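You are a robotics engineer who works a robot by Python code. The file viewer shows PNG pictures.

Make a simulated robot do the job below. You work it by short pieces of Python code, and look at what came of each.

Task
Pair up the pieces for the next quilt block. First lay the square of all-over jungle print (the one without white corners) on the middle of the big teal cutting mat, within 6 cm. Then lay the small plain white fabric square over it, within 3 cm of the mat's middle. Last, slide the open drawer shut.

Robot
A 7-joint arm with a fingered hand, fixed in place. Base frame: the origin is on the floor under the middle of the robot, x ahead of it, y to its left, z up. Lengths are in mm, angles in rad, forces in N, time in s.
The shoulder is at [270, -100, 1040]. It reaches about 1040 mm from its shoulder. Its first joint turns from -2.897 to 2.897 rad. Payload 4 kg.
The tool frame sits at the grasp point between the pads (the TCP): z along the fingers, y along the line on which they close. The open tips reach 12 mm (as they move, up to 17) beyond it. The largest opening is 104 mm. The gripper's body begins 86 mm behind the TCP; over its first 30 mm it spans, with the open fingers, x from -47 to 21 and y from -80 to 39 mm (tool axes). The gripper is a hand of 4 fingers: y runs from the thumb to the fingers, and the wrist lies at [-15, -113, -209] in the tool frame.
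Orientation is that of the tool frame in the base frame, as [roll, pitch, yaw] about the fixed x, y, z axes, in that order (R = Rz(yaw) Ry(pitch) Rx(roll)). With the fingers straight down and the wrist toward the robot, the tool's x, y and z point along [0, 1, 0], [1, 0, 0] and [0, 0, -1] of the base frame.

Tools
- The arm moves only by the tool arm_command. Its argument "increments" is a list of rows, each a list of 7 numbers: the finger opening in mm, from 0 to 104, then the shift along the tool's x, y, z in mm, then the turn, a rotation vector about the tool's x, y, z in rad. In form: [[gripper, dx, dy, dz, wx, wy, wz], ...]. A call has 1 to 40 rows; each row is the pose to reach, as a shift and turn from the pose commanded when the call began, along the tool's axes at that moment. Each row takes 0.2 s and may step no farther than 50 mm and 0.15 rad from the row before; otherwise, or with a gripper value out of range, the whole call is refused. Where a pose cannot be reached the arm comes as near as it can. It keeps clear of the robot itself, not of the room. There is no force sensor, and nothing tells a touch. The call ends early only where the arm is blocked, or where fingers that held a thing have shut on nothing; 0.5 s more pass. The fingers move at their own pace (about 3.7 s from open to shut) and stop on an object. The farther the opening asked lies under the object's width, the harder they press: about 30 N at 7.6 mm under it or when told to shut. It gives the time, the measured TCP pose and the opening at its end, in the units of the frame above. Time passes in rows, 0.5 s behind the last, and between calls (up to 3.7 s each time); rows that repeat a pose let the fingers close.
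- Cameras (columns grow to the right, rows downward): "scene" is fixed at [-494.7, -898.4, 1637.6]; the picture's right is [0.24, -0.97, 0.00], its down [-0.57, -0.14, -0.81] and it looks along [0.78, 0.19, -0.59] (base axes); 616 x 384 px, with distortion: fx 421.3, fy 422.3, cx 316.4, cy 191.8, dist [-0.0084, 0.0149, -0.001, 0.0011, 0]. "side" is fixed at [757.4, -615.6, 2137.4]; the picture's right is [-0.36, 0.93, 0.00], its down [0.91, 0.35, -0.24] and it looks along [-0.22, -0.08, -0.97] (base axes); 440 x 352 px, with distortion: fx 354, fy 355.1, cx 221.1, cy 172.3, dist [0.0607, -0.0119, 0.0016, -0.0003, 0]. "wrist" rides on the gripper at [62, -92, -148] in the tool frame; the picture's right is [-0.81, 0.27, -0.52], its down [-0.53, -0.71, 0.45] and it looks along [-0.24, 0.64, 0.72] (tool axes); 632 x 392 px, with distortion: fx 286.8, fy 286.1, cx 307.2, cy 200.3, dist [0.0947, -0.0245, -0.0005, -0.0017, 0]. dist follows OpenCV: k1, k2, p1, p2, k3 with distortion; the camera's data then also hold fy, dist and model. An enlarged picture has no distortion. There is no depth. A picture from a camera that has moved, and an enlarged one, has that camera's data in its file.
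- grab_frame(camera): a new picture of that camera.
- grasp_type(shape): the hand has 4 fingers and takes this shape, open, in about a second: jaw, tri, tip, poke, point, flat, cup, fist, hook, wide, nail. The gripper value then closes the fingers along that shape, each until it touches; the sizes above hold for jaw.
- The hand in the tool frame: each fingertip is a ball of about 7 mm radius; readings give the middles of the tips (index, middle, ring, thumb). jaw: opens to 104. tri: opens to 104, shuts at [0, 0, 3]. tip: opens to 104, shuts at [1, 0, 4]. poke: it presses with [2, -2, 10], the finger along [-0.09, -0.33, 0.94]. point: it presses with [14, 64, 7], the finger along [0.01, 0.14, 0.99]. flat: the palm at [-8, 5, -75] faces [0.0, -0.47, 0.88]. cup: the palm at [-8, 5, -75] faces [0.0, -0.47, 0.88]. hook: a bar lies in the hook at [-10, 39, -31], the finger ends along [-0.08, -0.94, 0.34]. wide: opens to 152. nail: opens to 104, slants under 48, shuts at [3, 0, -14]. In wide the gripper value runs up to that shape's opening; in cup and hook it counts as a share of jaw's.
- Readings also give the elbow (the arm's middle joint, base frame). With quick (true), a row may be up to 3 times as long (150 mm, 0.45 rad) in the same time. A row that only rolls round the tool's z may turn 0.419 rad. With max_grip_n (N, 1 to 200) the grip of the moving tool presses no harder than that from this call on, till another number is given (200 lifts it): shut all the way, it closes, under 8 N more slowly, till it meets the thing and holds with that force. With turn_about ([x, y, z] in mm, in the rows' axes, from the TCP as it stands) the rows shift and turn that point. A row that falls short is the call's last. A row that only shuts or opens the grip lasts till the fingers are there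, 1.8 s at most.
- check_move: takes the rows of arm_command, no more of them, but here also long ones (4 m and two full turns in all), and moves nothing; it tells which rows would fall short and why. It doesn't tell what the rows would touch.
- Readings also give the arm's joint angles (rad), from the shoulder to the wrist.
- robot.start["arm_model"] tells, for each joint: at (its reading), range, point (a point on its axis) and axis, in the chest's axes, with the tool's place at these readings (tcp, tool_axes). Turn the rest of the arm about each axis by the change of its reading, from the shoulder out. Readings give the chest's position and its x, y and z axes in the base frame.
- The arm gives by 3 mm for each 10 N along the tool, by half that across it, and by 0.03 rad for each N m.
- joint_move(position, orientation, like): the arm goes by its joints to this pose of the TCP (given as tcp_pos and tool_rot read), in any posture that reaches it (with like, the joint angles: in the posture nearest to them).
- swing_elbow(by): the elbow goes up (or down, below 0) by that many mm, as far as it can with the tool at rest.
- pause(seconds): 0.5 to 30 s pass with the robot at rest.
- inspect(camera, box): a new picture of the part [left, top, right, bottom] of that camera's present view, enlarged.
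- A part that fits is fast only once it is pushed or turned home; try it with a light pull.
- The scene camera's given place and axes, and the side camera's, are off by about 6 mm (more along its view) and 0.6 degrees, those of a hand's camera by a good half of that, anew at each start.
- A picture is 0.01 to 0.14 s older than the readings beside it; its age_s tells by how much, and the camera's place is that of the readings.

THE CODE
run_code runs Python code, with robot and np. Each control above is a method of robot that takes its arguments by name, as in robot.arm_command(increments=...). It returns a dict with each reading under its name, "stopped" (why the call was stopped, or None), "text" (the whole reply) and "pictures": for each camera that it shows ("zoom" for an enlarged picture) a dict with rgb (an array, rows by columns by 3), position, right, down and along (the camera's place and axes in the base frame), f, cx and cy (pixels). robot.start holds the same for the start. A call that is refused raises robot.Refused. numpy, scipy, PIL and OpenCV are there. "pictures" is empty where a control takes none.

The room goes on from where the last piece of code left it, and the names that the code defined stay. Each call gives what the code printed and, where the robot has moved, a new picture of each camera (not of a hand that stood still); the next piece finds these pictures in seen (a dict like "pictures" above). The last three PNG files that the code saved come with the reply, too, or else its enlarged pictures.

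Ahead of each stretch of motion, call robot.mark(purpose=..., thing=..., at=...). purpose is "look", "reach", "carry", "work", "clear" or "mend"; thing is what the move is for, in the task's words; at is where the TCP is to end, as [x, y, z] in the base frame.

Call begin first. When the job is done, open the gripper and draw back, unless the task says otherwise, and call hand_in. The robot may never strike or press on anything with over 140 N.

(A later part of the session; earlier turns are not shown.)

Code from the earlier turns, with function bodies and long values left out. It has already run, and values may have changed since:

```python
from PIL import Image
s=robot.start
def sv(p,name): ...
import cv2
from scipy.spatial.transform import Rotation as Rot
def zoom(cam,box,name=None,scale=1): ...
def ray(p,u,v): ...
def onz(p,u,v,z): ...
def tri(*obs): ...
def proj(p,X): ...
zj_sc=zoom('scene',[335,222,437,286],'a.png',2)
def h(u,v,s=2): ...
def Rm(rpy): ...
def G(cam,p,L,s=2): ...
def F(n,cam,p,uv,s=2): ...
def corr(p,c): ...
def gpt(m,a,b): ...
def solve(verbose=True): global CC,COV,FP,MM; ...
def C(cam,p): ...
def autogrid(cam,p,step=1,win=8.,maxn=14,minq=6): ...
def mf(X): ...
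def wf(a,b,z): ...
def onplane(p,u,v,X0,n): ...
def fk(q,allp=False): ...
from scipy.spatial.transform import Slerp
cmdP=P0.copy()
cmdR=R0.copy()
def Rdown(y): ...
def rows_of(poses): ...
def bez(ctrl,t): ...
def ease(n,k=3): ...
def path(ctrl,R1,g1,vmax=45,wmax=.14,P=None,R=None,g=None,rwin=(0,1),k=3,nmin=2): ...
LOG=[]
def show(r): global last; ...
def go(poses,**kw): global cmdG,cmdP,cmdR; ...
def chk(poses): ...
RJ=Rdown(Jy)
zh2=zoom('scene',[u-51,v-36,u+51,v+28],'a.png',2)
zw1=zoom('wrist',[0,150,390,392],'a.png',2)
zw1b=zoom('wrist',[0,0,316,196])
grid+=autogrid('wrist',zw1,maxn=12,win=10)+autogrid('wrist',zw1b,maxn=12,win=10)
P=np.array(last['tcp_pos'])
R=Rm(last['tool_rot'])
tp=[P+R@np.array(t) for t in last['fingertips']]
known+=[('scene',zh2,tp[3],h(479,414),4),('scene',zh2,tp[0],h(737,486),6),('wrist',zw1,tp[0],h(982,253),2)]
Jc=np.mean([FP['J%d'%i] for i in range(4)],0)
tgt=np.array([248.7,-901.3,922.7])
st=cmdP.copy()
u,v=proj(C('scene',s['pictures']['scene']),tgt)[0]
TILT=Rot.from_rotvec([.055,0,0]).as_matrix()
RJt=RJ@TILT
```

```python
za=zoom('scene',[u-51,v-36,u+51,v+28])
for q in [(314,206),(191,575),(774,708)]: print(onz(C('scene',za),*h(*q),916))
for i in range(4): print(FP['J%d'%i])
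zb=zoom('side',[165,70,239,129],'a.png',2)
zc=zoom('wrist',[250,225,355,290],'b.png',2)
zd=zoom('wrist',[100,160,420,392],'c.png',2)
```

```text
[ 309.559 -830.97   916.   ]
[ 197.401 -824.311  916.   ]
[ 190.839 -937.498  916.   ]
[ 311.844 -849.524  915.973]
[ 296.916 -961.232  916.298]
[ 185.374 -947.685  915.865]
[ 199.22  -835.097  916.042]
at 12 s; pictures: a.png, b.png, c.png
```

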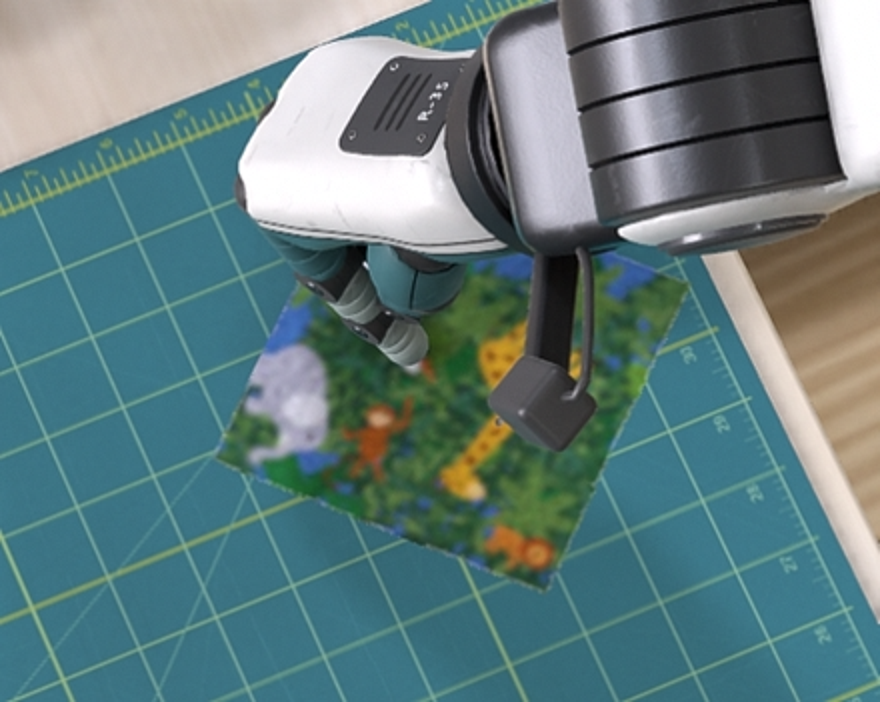

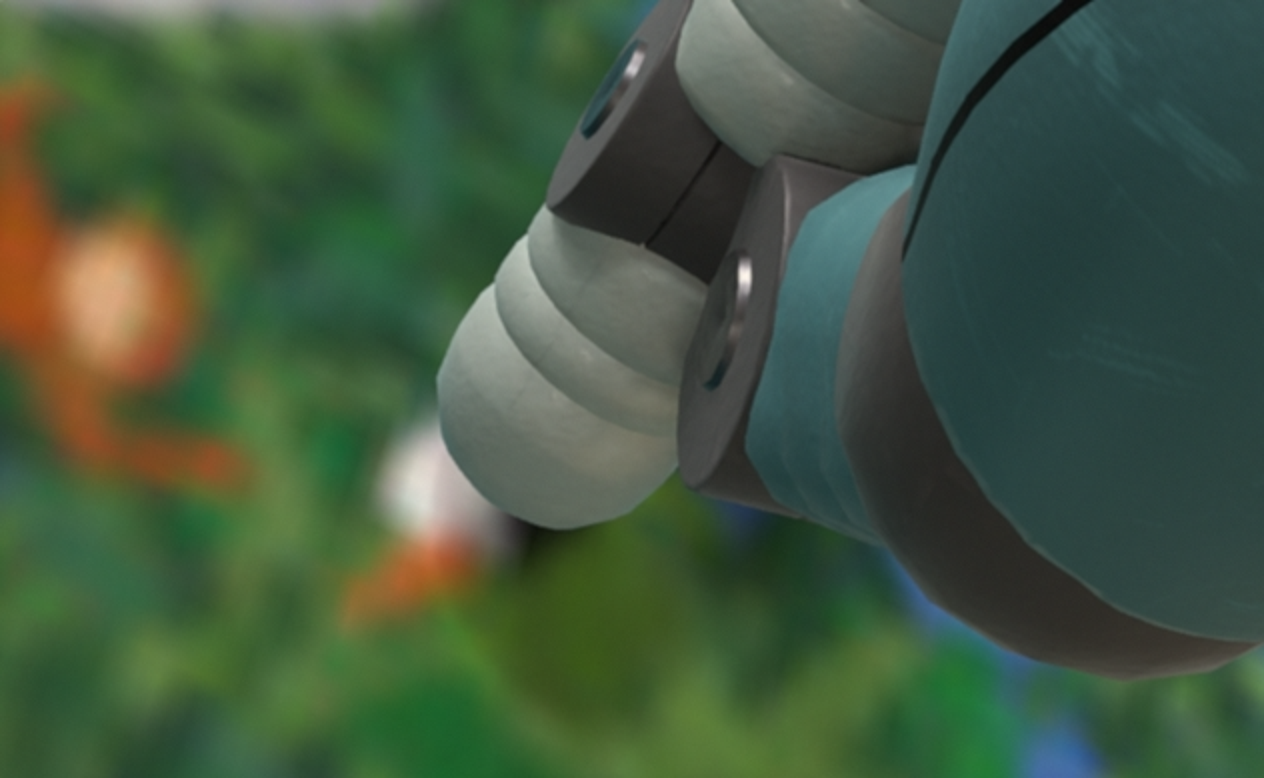

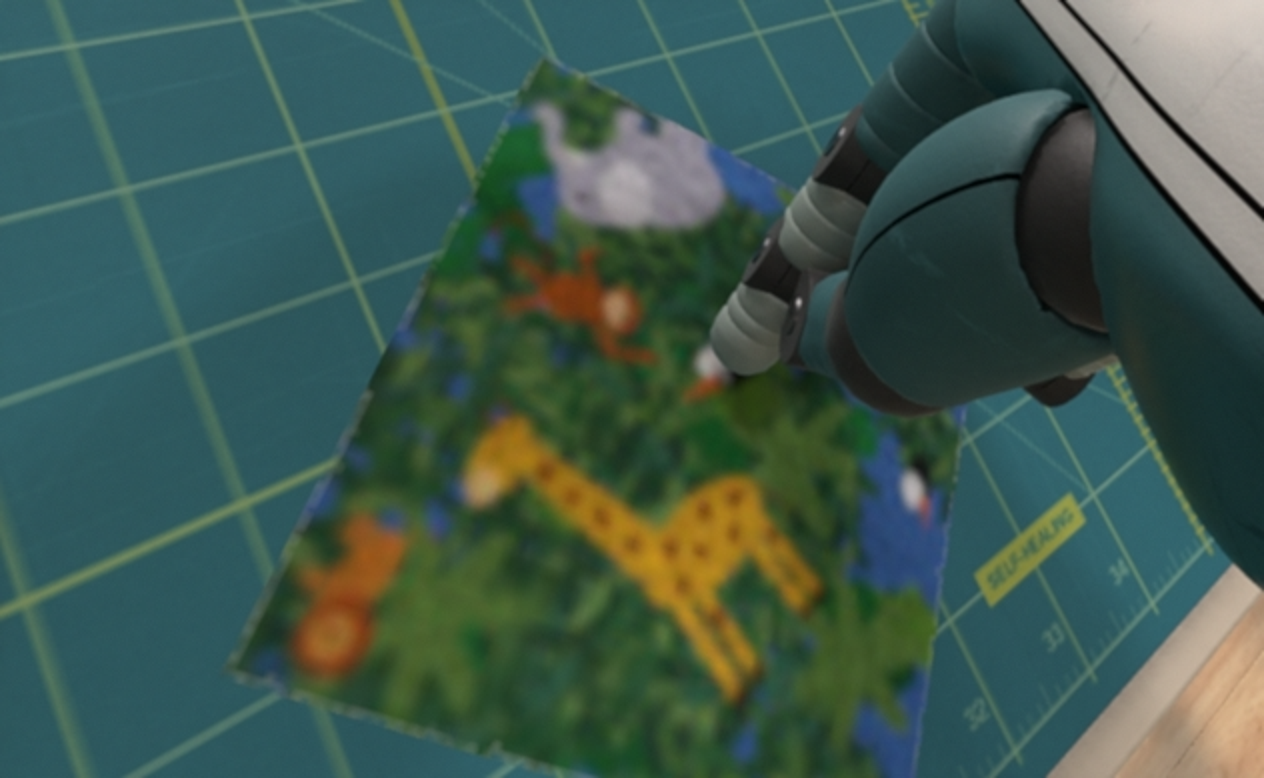

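```python
robot.mark(purpose='carry',thing='square of all-over jungle print',at=[642,-792,932])
r=go([(tgt+[0,0,d],RJt,0) for d in (5,12,20,27)])
z=zoom('scene',[u-51,v-36,u+51,v+28],'a.png',2)
z=zoom('wrist',[100,160,420,392],'b.png',2)
```

```text
time_s: 13.4
tcp_pos: [247.9, -898.8, 951.1]
tool_rot: [-3.088, 0.003, -0.126]
finger_gap: 0.0
shape: tip
fingertips: [[4.4, -9.3, -0.3], [-9.3, 1.9, -56.6], [-25.6, -3.3, -67.7], [-6.5, 5.8, -3.5]]
joint angles: [-1.073, -1.023, -2.176, 1.199, -1.222, 0.824, 0.752]
elbow: [122.5, -442.9, 1242.0]
joints allow a turn about the tool's z of: [1.222, -1.222]
chest position: [271.4, -3.1, 1040.0]
chest axes: [[1.0, 0.0, -0.0011], [0.0, 1.0, 0.0026], [0.0011, -0.0026, 1.0]]
stopped None cmd [ 248.7 -901.3  949.7] err [-0.8  2.5  1.4] rot err [-0.001 -0.003 -0.002]
tips world [[253.4, -890.2, 951.9], [238.2, -902.5, 1007.5], [222.7, -895.9, 1019.0], [240.7, -903.9, 954.3]]
at 13 s; pictures: scene, wrist, side, a.png, b.png
```

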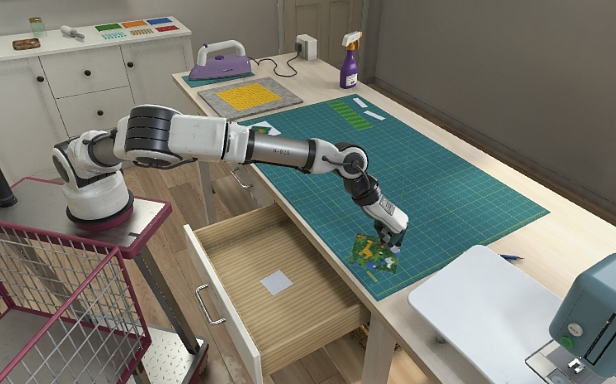

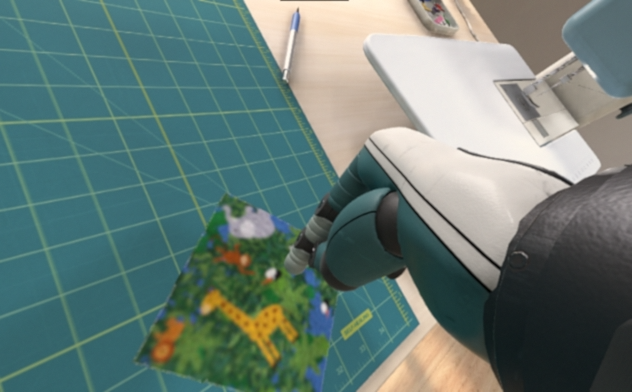

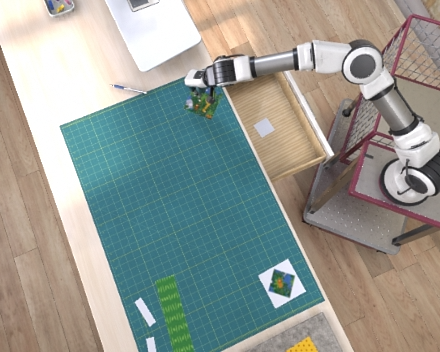

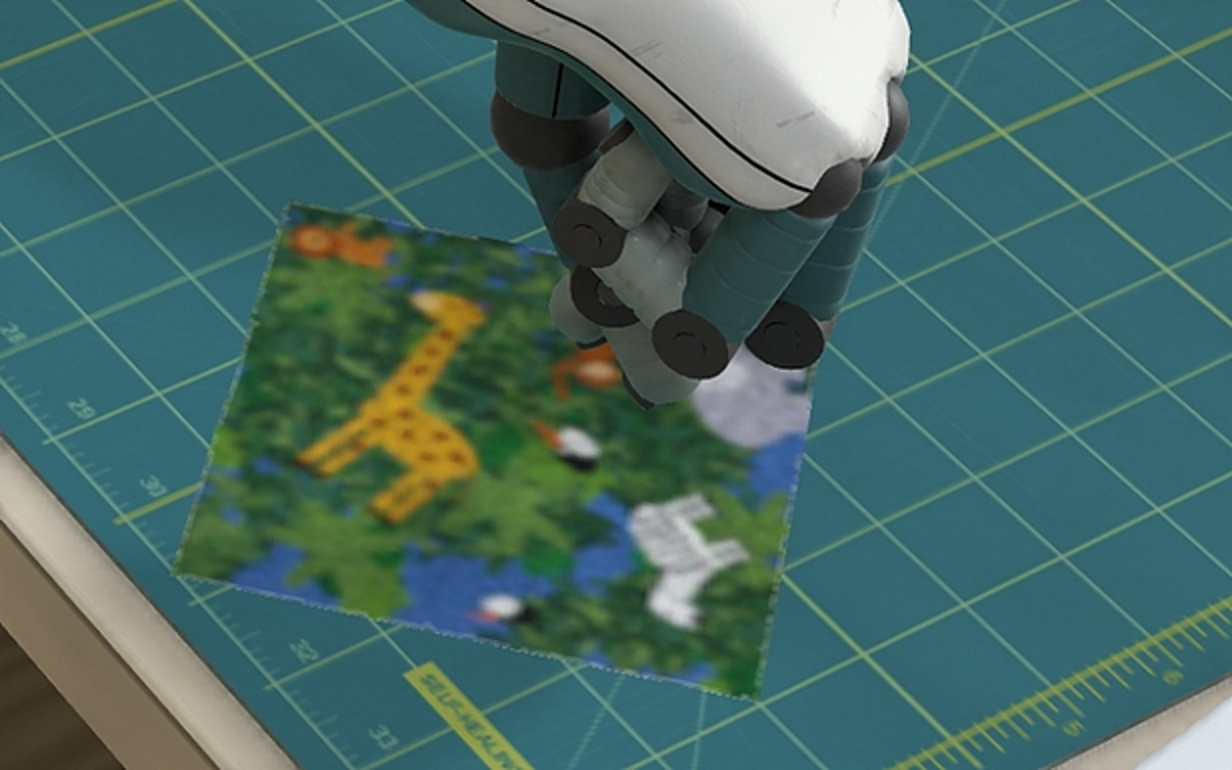

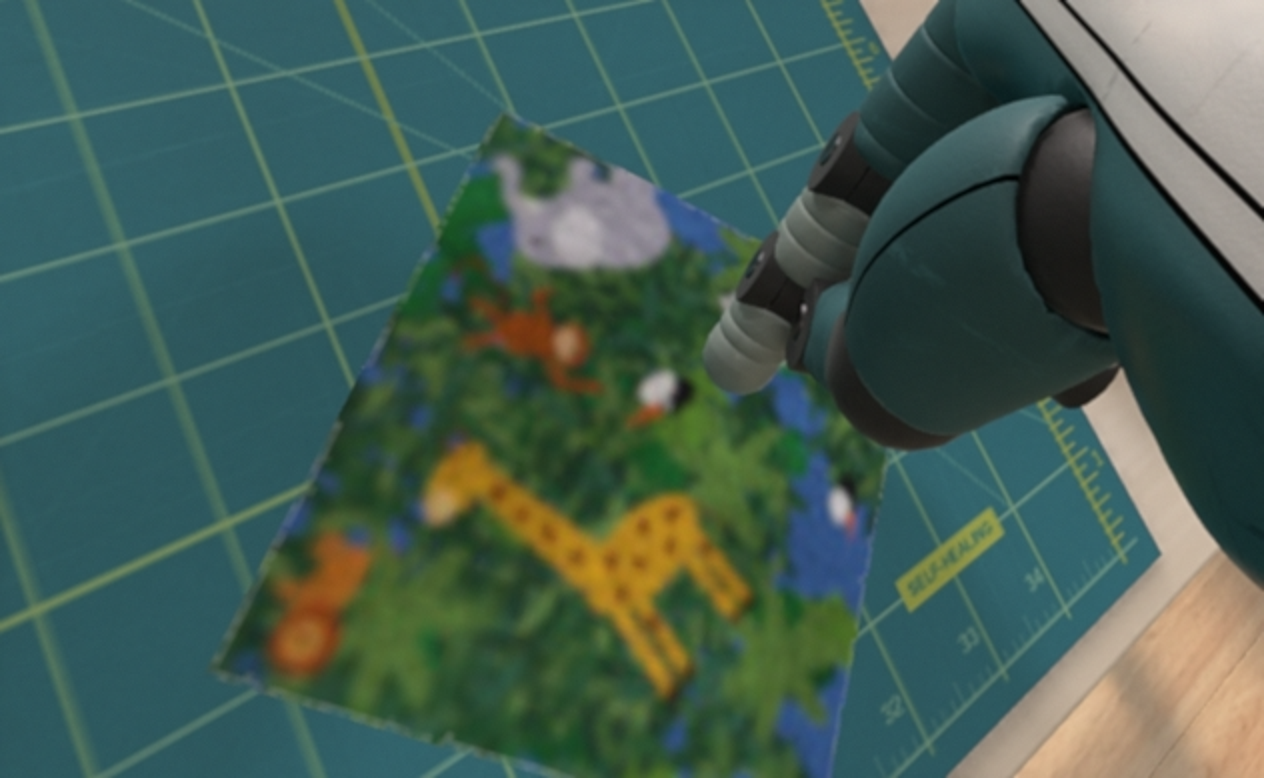

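```python
za=zoom('scene',[u-51,v-36,u+51,v+28])
c=[onz(C('scene',za),*h(*q),916) for q in [(290,202),(175,573),(758,700)]]
Jc=(c[0]+c[2])/2;Jy=c[2]-c[1];RJ=Rdown(Jy);print(Jc,RJ)
OFF=np.array([-0.3,2.5,2.0]) # reading minus command in free air
tgt=np.array([Jc[0],Jc[1],924.7])-OFF+RJ[:,0]*1.5
robot.mark(purpose='mend',thing='square of all-over jungle print',at=[float(v) for v in tgt+OFF])
r=robot.grasp_type(shape='jaw');cmdG=104;show(r)
st=cmdP.copy();sl=Slerp([0,1],Rot.from_matrix([cmdR,RJ]));pre=tgt+[0,0,10]
r=go([(st+(pre-st)*f,sl(f).as_matrix(),44) for f in ease(9,2)])
u,v=proj(C('scene',s['pictures']['scene']),tgt)[0]
def look():
    global za,zb
    za=zoom('scene',[u-51,v-36,u+51,v+28],'a.png',2)
    zb=zoom('wrist',[150,170,420,380],'b.png',2)
look()
```

```text
[ 250.829 -880.109  916.   ] [[ 0.999 -0.044  0.   ]
 [-0.044 -0.999  0.   ]
 [ 0.     0.    -1.   ]]
time_s: 14.3
tcp_pos: [248.0, -898.8, 950.8]
tool_rot: [-3.088, 0.003, -0.126]
finger_gap: 95.5
shape: jaw
fingertips: [[8.3, 58.9, 3.3], [-11.1, 56.1, 3.9], [-27.3, 54.0, 2.1], [-0.8, -58.1, 1.5]]
joint angles: [-1.073, -1.023, -2.176, 1.199, -1.222, 0.824, 0.752]
elbow: [119.8, -444.1, 1242.4]
chest position: [271.4, -3.1, 1040.0]
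chest axes: [[1.0, 0.0, -0.0011], [0.0, 1.0, 0.0027], [0.0011, -0.0027, 1.0]]
stopped None cmd [ 248.7 -901.3  949.7] err [-0.7  2.5  1.1] rot err [-0.001 -0.003 -0.002]
tips world [[248.8, -958.0, 944.3], [230.0, -952.8, 943.9], [214.1, -948.8, 945.9], [254.5, -841.1, 952.4]]
time_s: 16.9
tcp_pos: [252.3, -881.1, 934.5]
tool_rot: [-3.137, 0.001, -0.042]
finger_gap: 42.9
shape: jaw
fingertips: [[5.8, 29.5, 4.2], [-11.4, 28.5, 4.1], [-27.4, 30.1, -0.4], [0.8, -30.0, 3.2]]
joint angles: [-1.014, -0.986, -2.185, 1.358, -1.297, 0.684, 0.805]
elbow: [103.7, -426.1, 1255.5]
joints allow a turn about the tool's z of: [1.745, -1.396]
chest position: [271.4, -3.0, 1040.0]
chest axes: [[1.0, 0.0, -0.0011], [0.0, 1.0, 0.0026], [0.0011, -0.0026, 1.0]]
stopped None cmd [ 252.6 -882.7  932.7] err [-0.3  1.6  1.8] rot err [ 0.005 -0.001 -0.002]
tips world [[256.9, -910.8, 930.2], [239.7, -909.1, 930.3], [223.7, -910.0, 934.8], [254.4, -851.1, 931.4]]
at 17 s; pictures: scene, wrist, side, a.png, b.png
```

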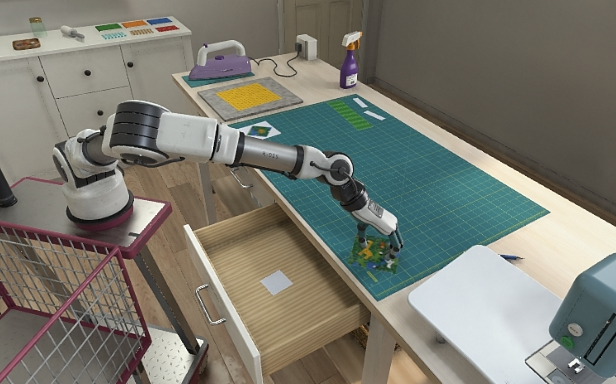

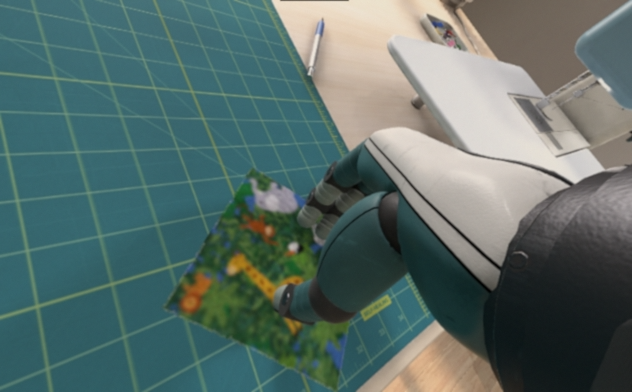

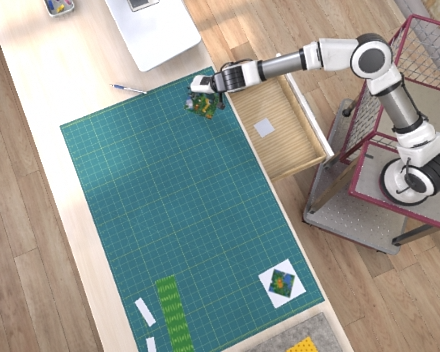

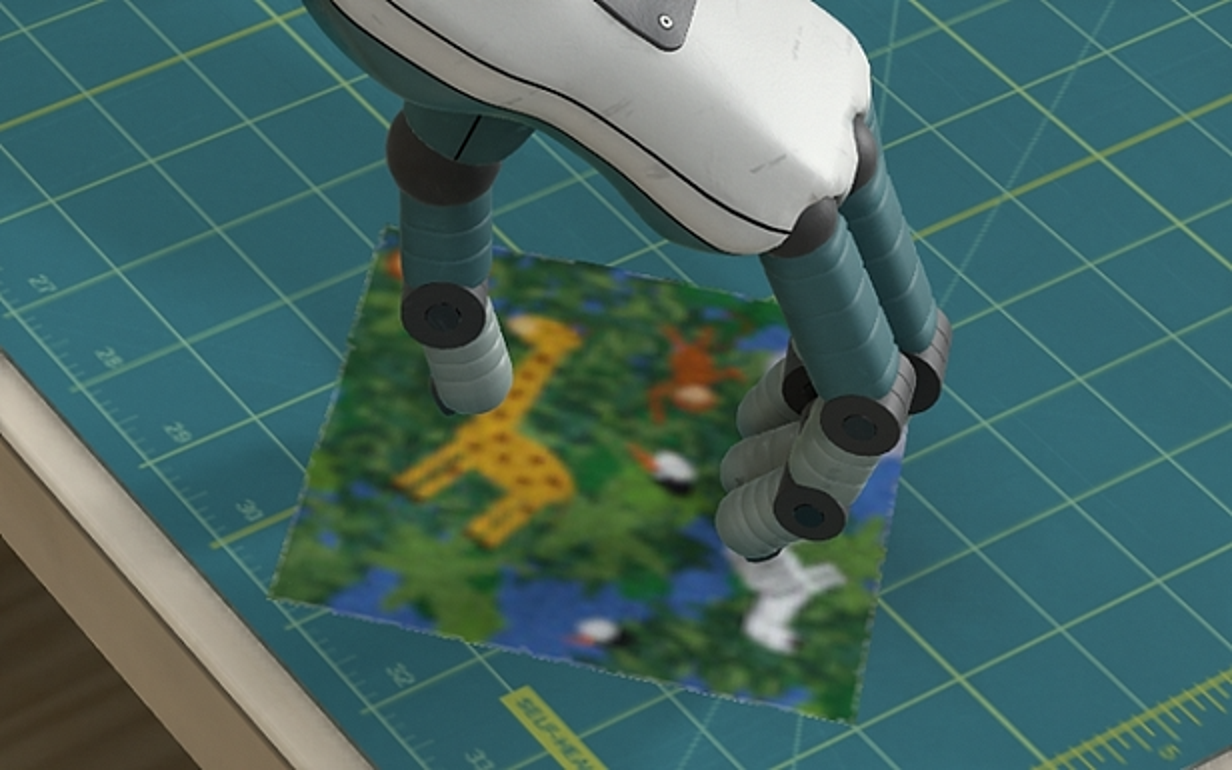

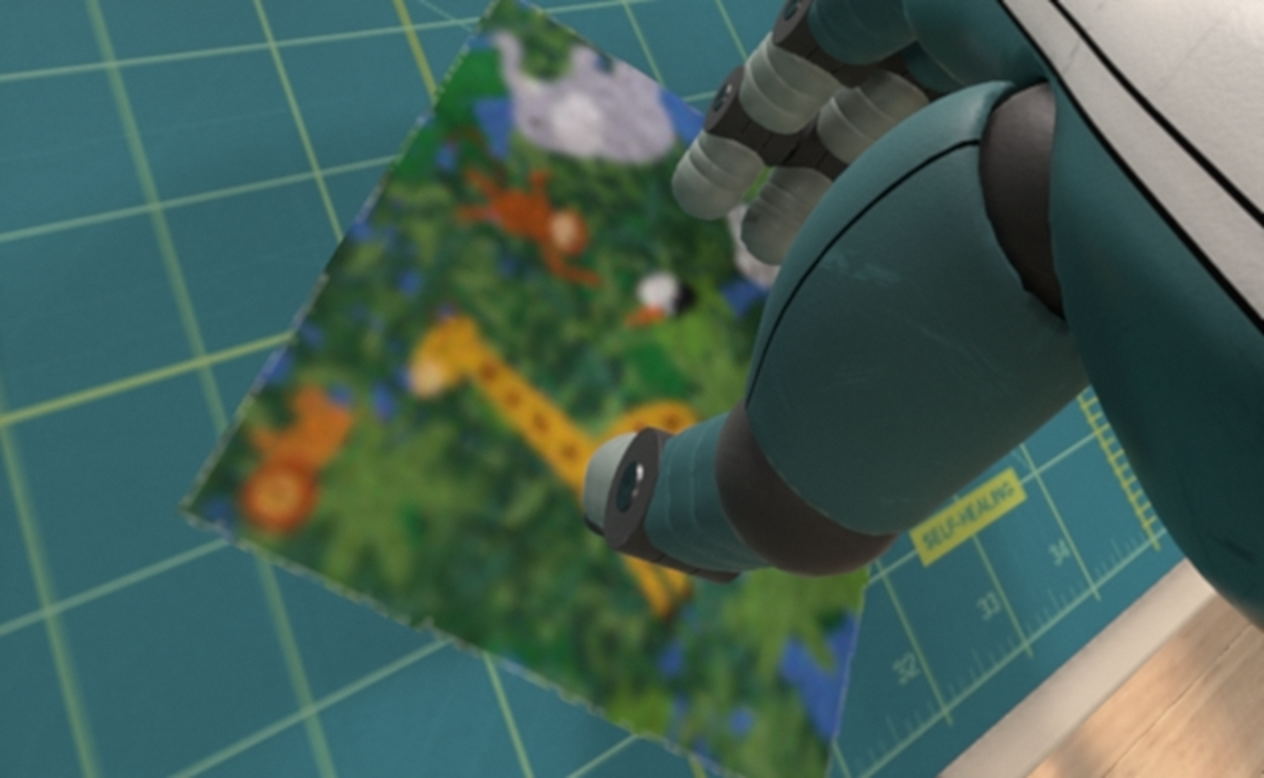

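```python
def tl(R,a): return R@Rot.from_rotvec([a,0,0]).as_matrix()
r=go([(tgt+[0,0,4],tl(RJ,-.01),44),(tgt,tl(RJ,-.02),44),(tgt,tl(RJ,-.022),44),(tgt,tl(RJ,-.027),39),(tgt,tl(RJ,-.032),33),(tgt,tl(RJ,-.037),28)],max_grip_n=20)
look()
```

```text
time_s: 18.6
tcp_pos: [251.5, -882.0, 926.6]
tool_rot: [3.103, -0.004, -0.044]
finger_gap: 25.2
shape: jaw
fingertips: [[6.2, 19.3, 4.1], [-10.8, 18.6, 3.1], [-27.4, 20.7, 0.1], [-0.2, -14.7, 1.5]]
joint angles: [-1.016, -0.976, -2.218, 1.398, -1.363, 0.618, 0.887]
elbow: [106.5, -426.7, 1257.9]
joints allow a turn about the tool's z of: [1.745, -1.571]
chest position: [271.4, -2.6, 1040.1]
chest axes: [[1.0, 0.0, -0.001], [0.0, 1.0, 0.0022], [0.001, -0.0022, 1.0]]
stopped None cmd [ 252.6 -882.7  922.7] err [-1.1  0.7  3.9] rot err [-0.002  0.004 -0.   ]
tips world [[256.9, -901.7, 923.3], [239.9, -900.2, 924.2], [223.2, -901.5, 927.2], [252.0, -867.4, 924.5]]
at 19 s; pictures: scene, wrist, side, a.png, b.png
```

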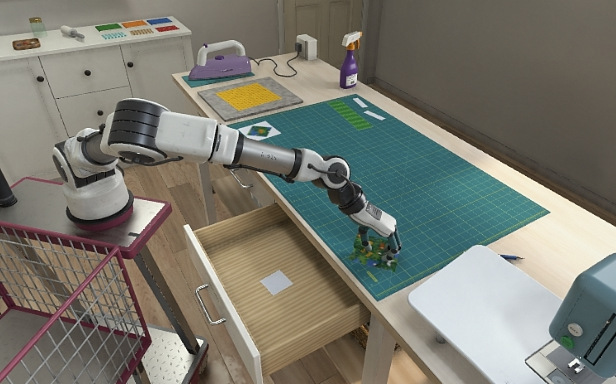

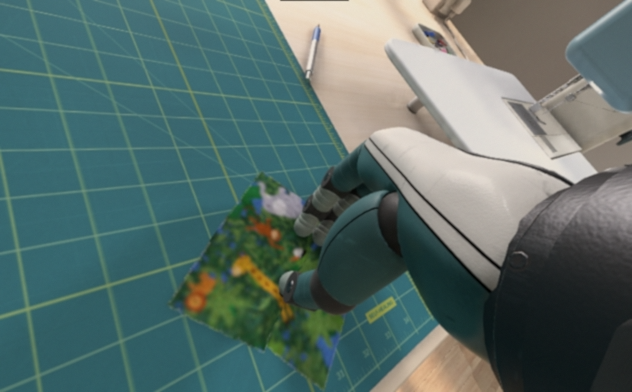

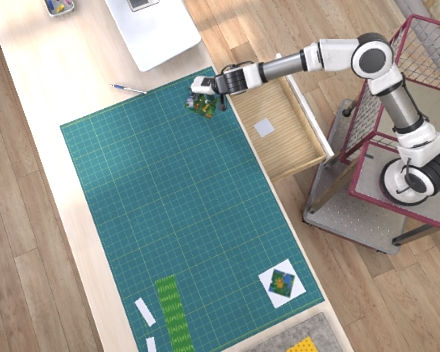

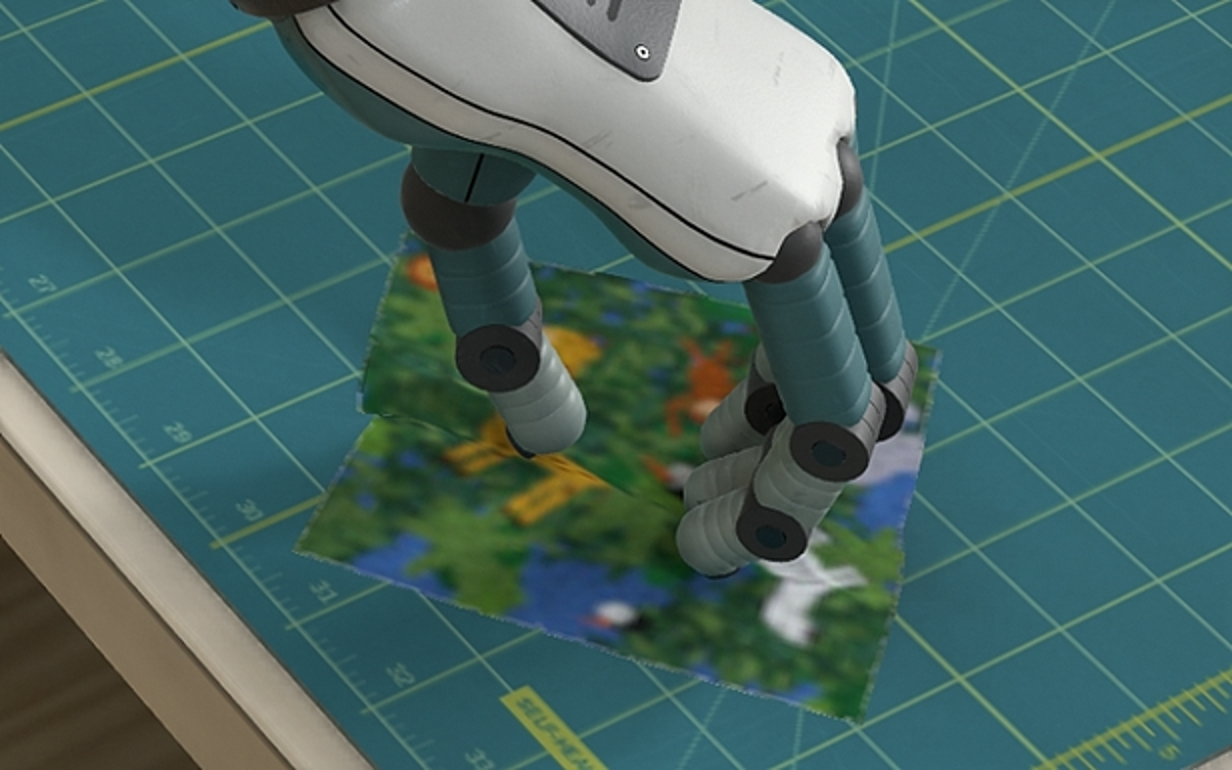

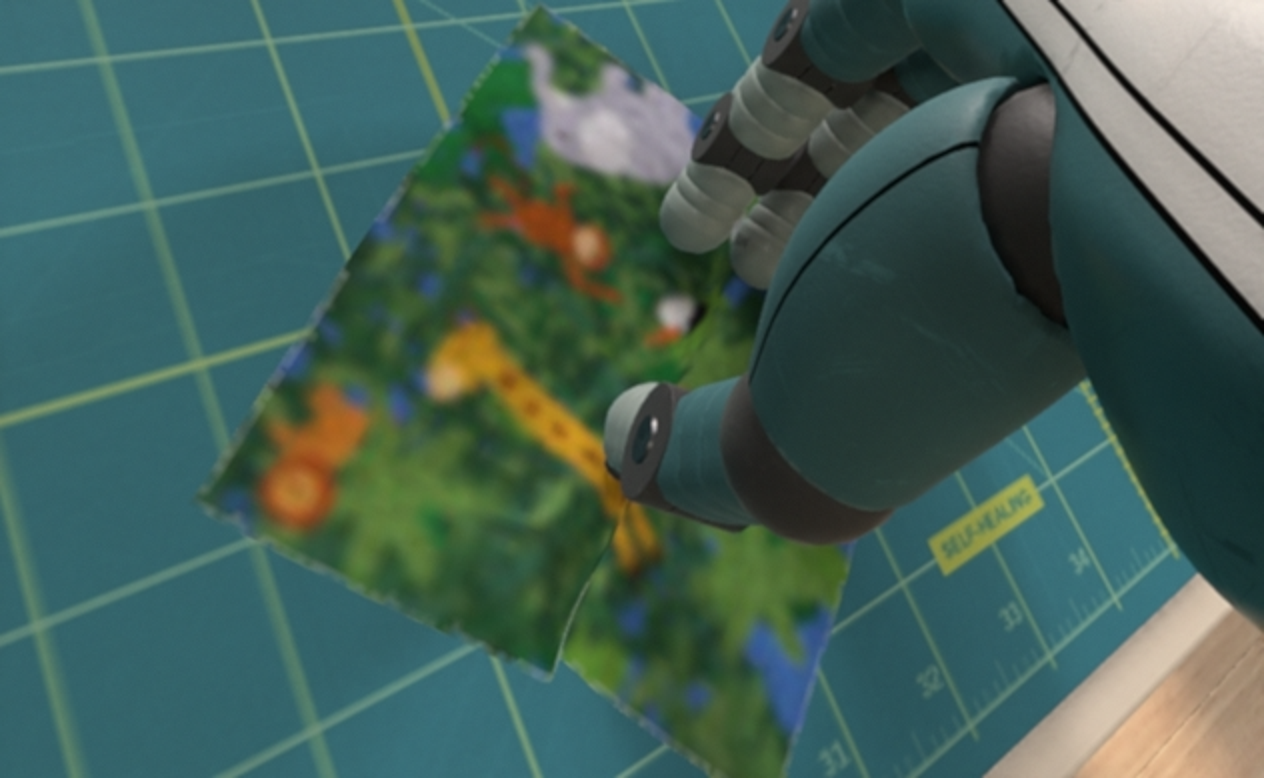

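```python
A=C('scene',za);B=C('wrist',zb)
for n,a,b in [('toucan beak',(646,461),(648,342)),('monkey face',(708,410),(588,247)),('pleat',(360,408),(552,680)),('pleat2',(376,418),(566,660)),('far corner',(941,352),(540,7)),('giraffe horn',(605,346),(468,318))]:
    print(n,tri((A,*h(*a)),(B,*h(*b))))
z=zoom('side',[165,70,239,129],'a.png',2)
z=zoom('wrist',[250,205,355,300],'b.png',2)
z=zoom('wrist',[220,280,360,392],'c.png',2)
```

```text
toucan beak (array([ 253.2, -886. ,  914.4]), [1.9, 1.9])
monkey face (array([ 270.3, -896.9,  915.1]), [1.6, 1.6])
pleat (array([ 252.6, -827.8,  916.3]), [1.7, 1.7])
pleat2 (array([ 251.1, -831.3,  915.7]), [1.8, 1.8])
far corner (array([ 298.1, -941.8,  915.9]), [1.7, 1.7])
giraffe horn (array([ 285.2, -873.9,  914. ]), [1.7, 1.7])
at 19 s; pictures: a.png, b.png, c.png
```

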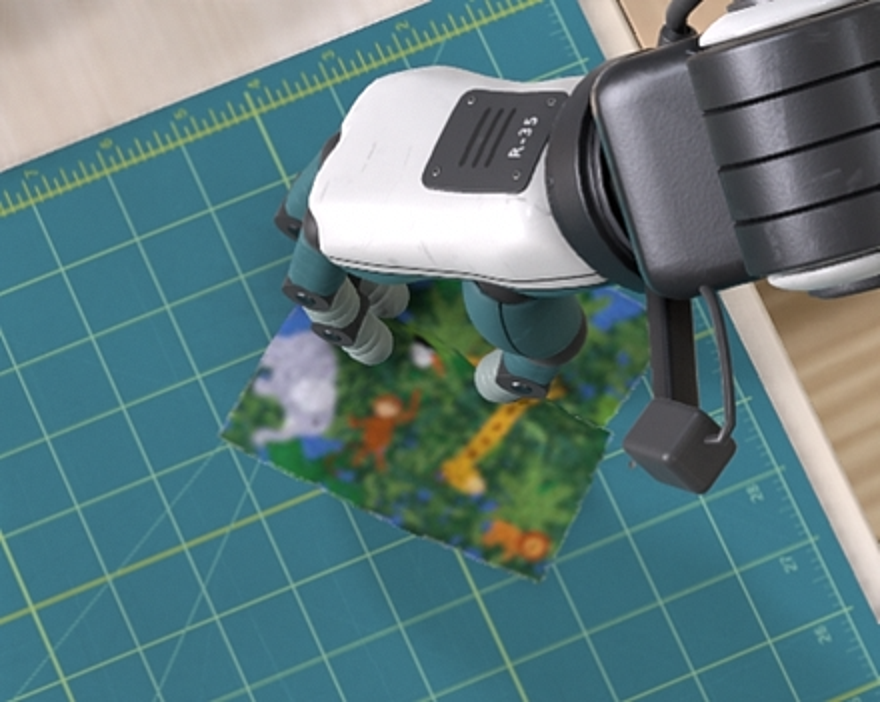

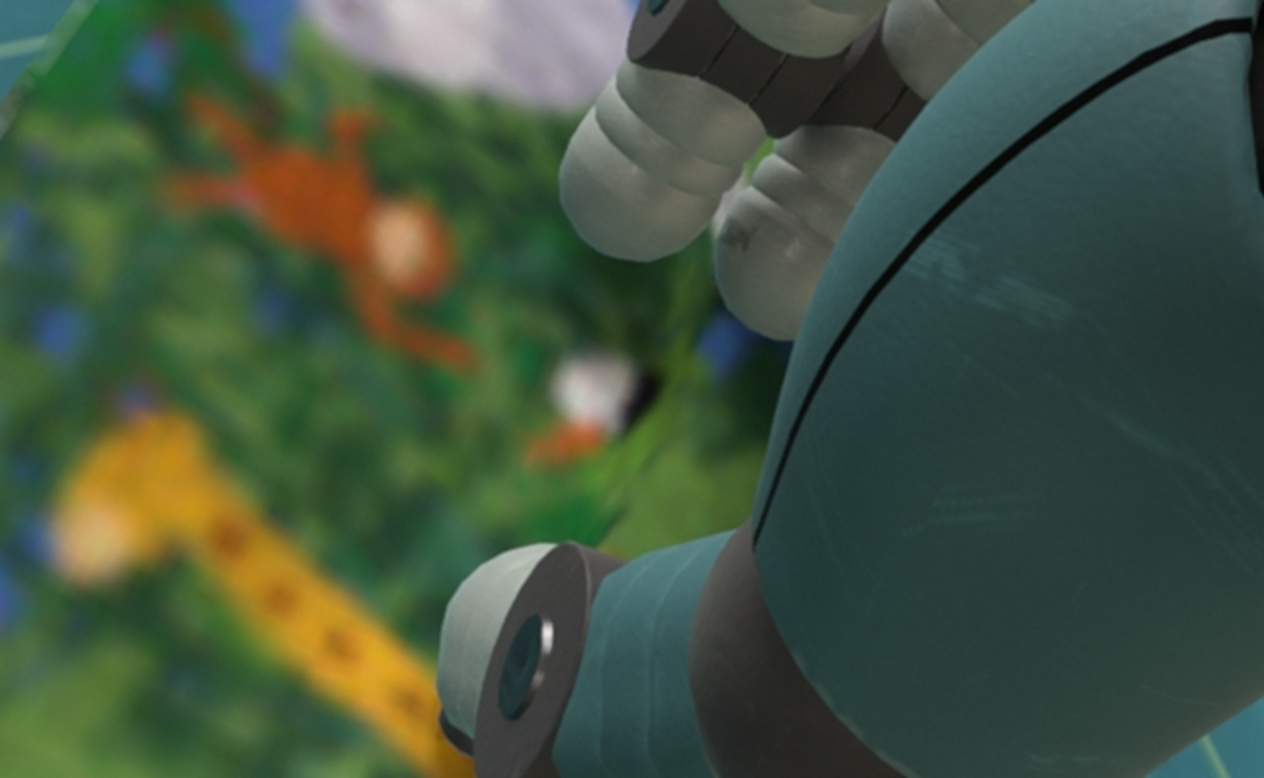

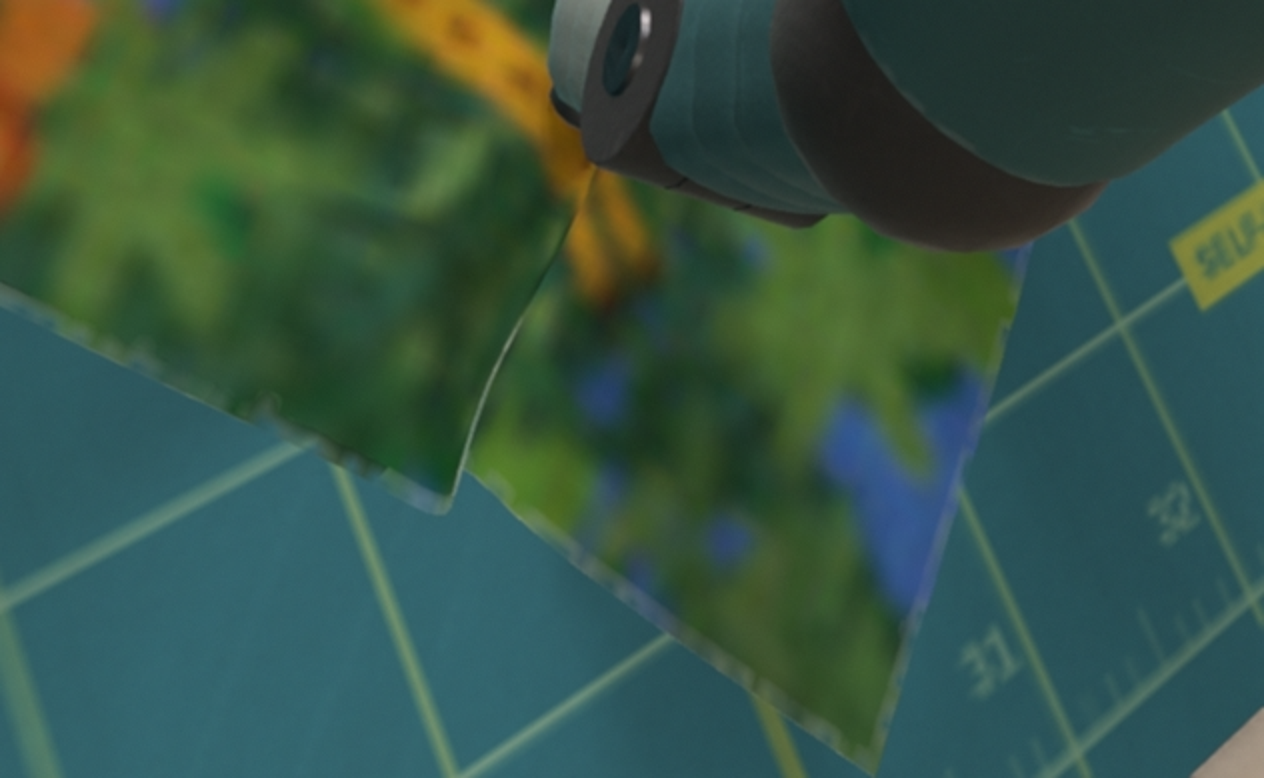

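```python
def rect(cam,p,c,ex,ey,half=75,res=.2,z=None):
    q=C(cam,p);t=np.arange(-half,half,res);X,Y=np.meshgrid(t,t)
    P=np.array(c)+X.ravel()[:,None]*ex+Y.ravel()[:,None]*ey
    uv=proj(q,P).reshape(*X.shape,2).astype(np.float32)
    return cv2.remap(np.asarray(p['rgb']).astype(np.uint8),uv[...,0],uv[...,1],cv2.INTER_CUBIC)
J0c=np.mean([FP['J%d'%i] for i in range(4)],0);R00=Rdown((FP['J1']-FP['J0'])+(FP['J2']-FP['J3']))
i0=rect('scene',zj_sc,J0c,R00[:,1],-R00[:,0]);i1=rect('scene',za,Jc,RJ[:,1],-RJ[:,0])
P=np.array(last['tcp_pos']);R=Rm(last['tool_rot'])
for t,t0 in zip(last['fingertips'],LOG[-2][3]['fingertips']):
    for im,tt in((i1,t),(i0,t0)):
        X=P+R@np.array(tt)-Jc;cv2.circle(im,(int((X@RJ[:,1]+75)*5),int((75-X@RJ[:,0])*5)),6,(255,0,255),-1)
Image.fromarray(np.hstack([i0,i1])).save('a.png')
```

```text
at 19 s; pictures: a.png
```

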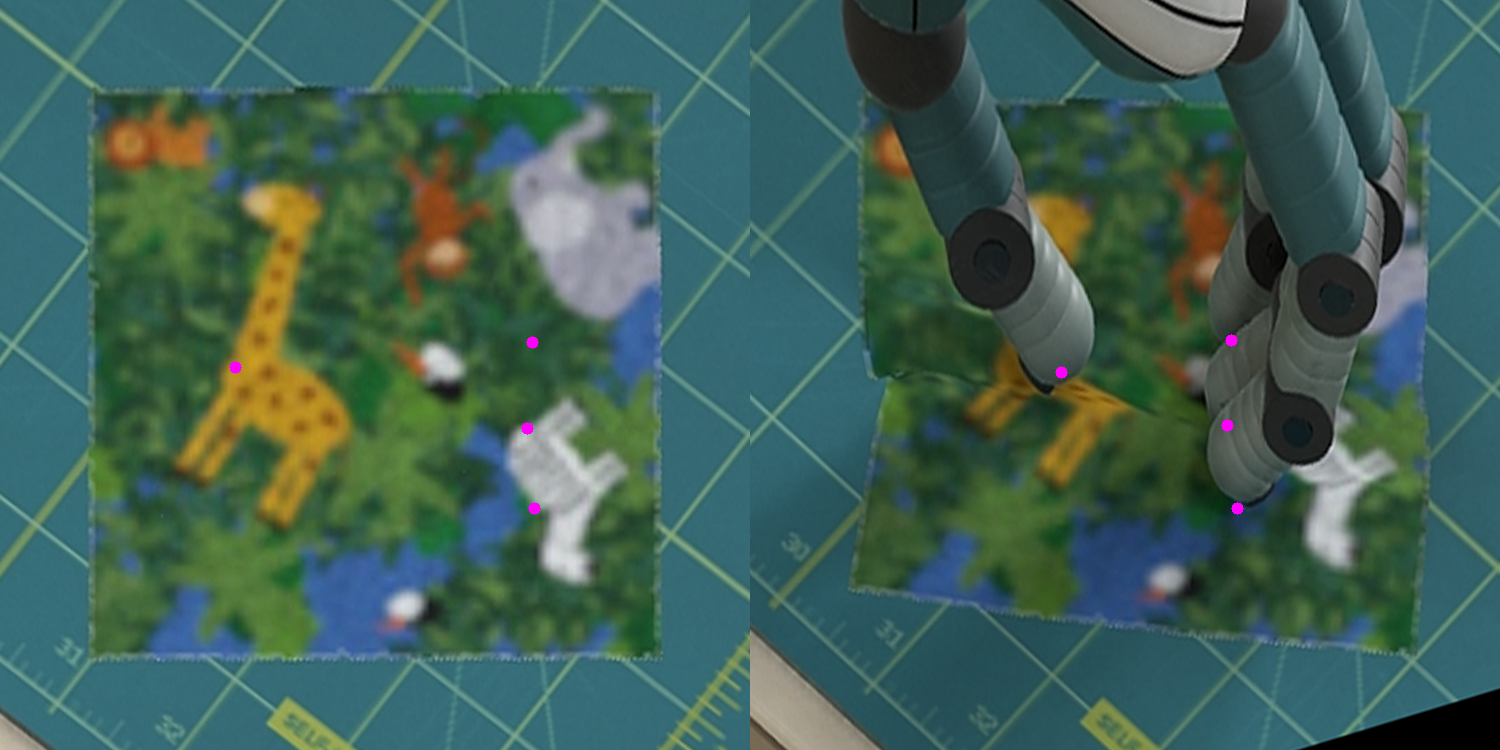

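```python
print(tri((A,*h(293,550)),(C('wrist',z),*h(874,772))),tri((A,*h(360,408)),(C('wrist',z),*h(445,510))))
zs=zoom('side',[165,70,239,129]);zw=zoom('wrist',[150,160,400,392])
i2=rect('wrist',zw,Jc,RJ[:,1],-RJ[:,0]);i3=rect('side',zs,Jc,RJ[:,1],-RJ[:,0])
Image.fromarray(np.hstack([i2,i3])).save('a.png')
im=Image.fromarray(np.asarray(za['rgb']).astype(np.uint8)).crop((140,150,400,300)).resize((1300,750),Image.BICUBIC);im.save('b.png')
```

```text
(array([ 210.8, -821.9,  915.7]), [1.2, 1.2]) (array([ 252.8, -827.7,  916.1]), [1.8, 1.8])
at 19 s; pictures: a.png, b.png
```

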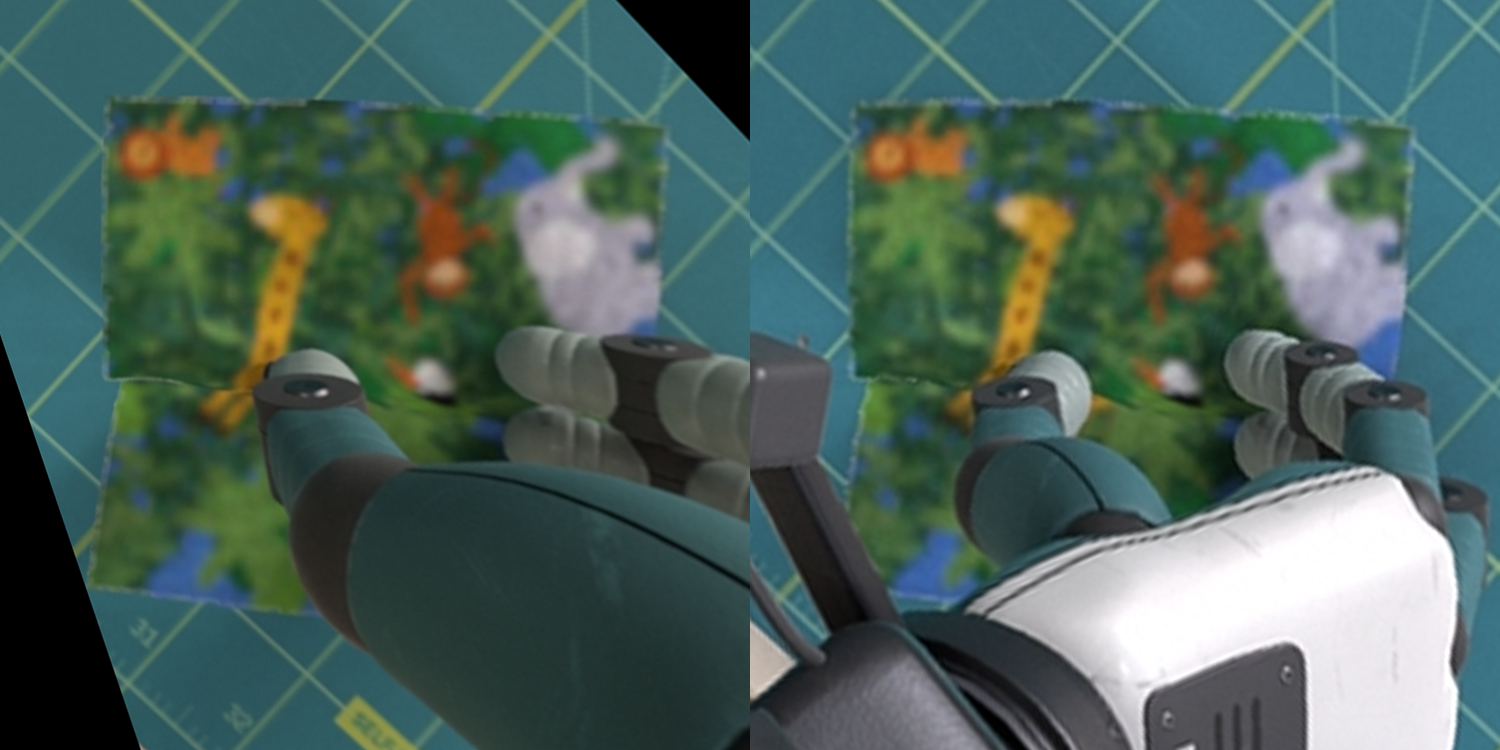

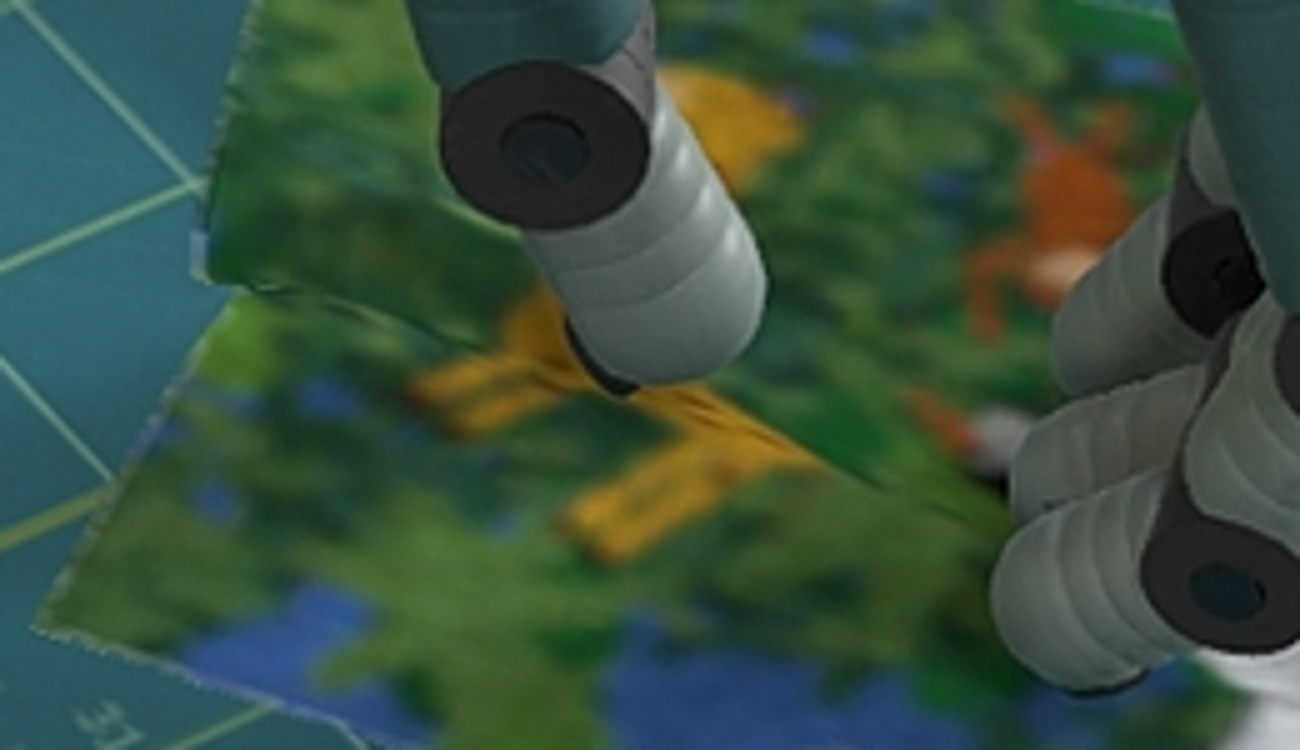

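```python
r=go([(tgt,tl(RJ,-.04),22),(tgt,tl(RJ,-.045),16),(tgt,tl(RJ,-.05),10),(tgt,tl(RJ,-.05),0)])
look()
```

```text
time_s: 21.7
tcp_pos: [253.6, -881.7, 927.3]
tool_rot: [3.089, 0.0, -0.042]
finger_gap: 0.3
shape: jaw
fingertips: [[6.2, 4.2, 4.9], [-11.7, -0.4, 4.3], [-26.6, 0.7, 0.2], [-1.0, -0.5, 2.5]]
joint angles: [-1.005, -0.979, -2.203, 1.412, -1.408, 0.618, 0.922]
elbow: [102.0, -424.5, 1256.5]
joints allow a turn about the tool's z of: [1.745, -1.571]
chest position: [272.2, -2.1, 1038.9]
chest axes: [[1.0, 0.0, -0.001], [0.0, 1.0, 0.0019], [0.001, -0.0019, 1.0]]
stopped None cmd [ 252.6 -882.7  922.7] err [1.  1.  4.6] rot err [-0.003  0.    -0.002]
tips world [[259.6, -886.4, 922.6], [241.9, -881.0, 923.0], [227.0, -881.3, 927.1], [252.6, -881.3, 924.8]]
at 22 s; pictures: scene, wrist, side, a.png, b.png
```

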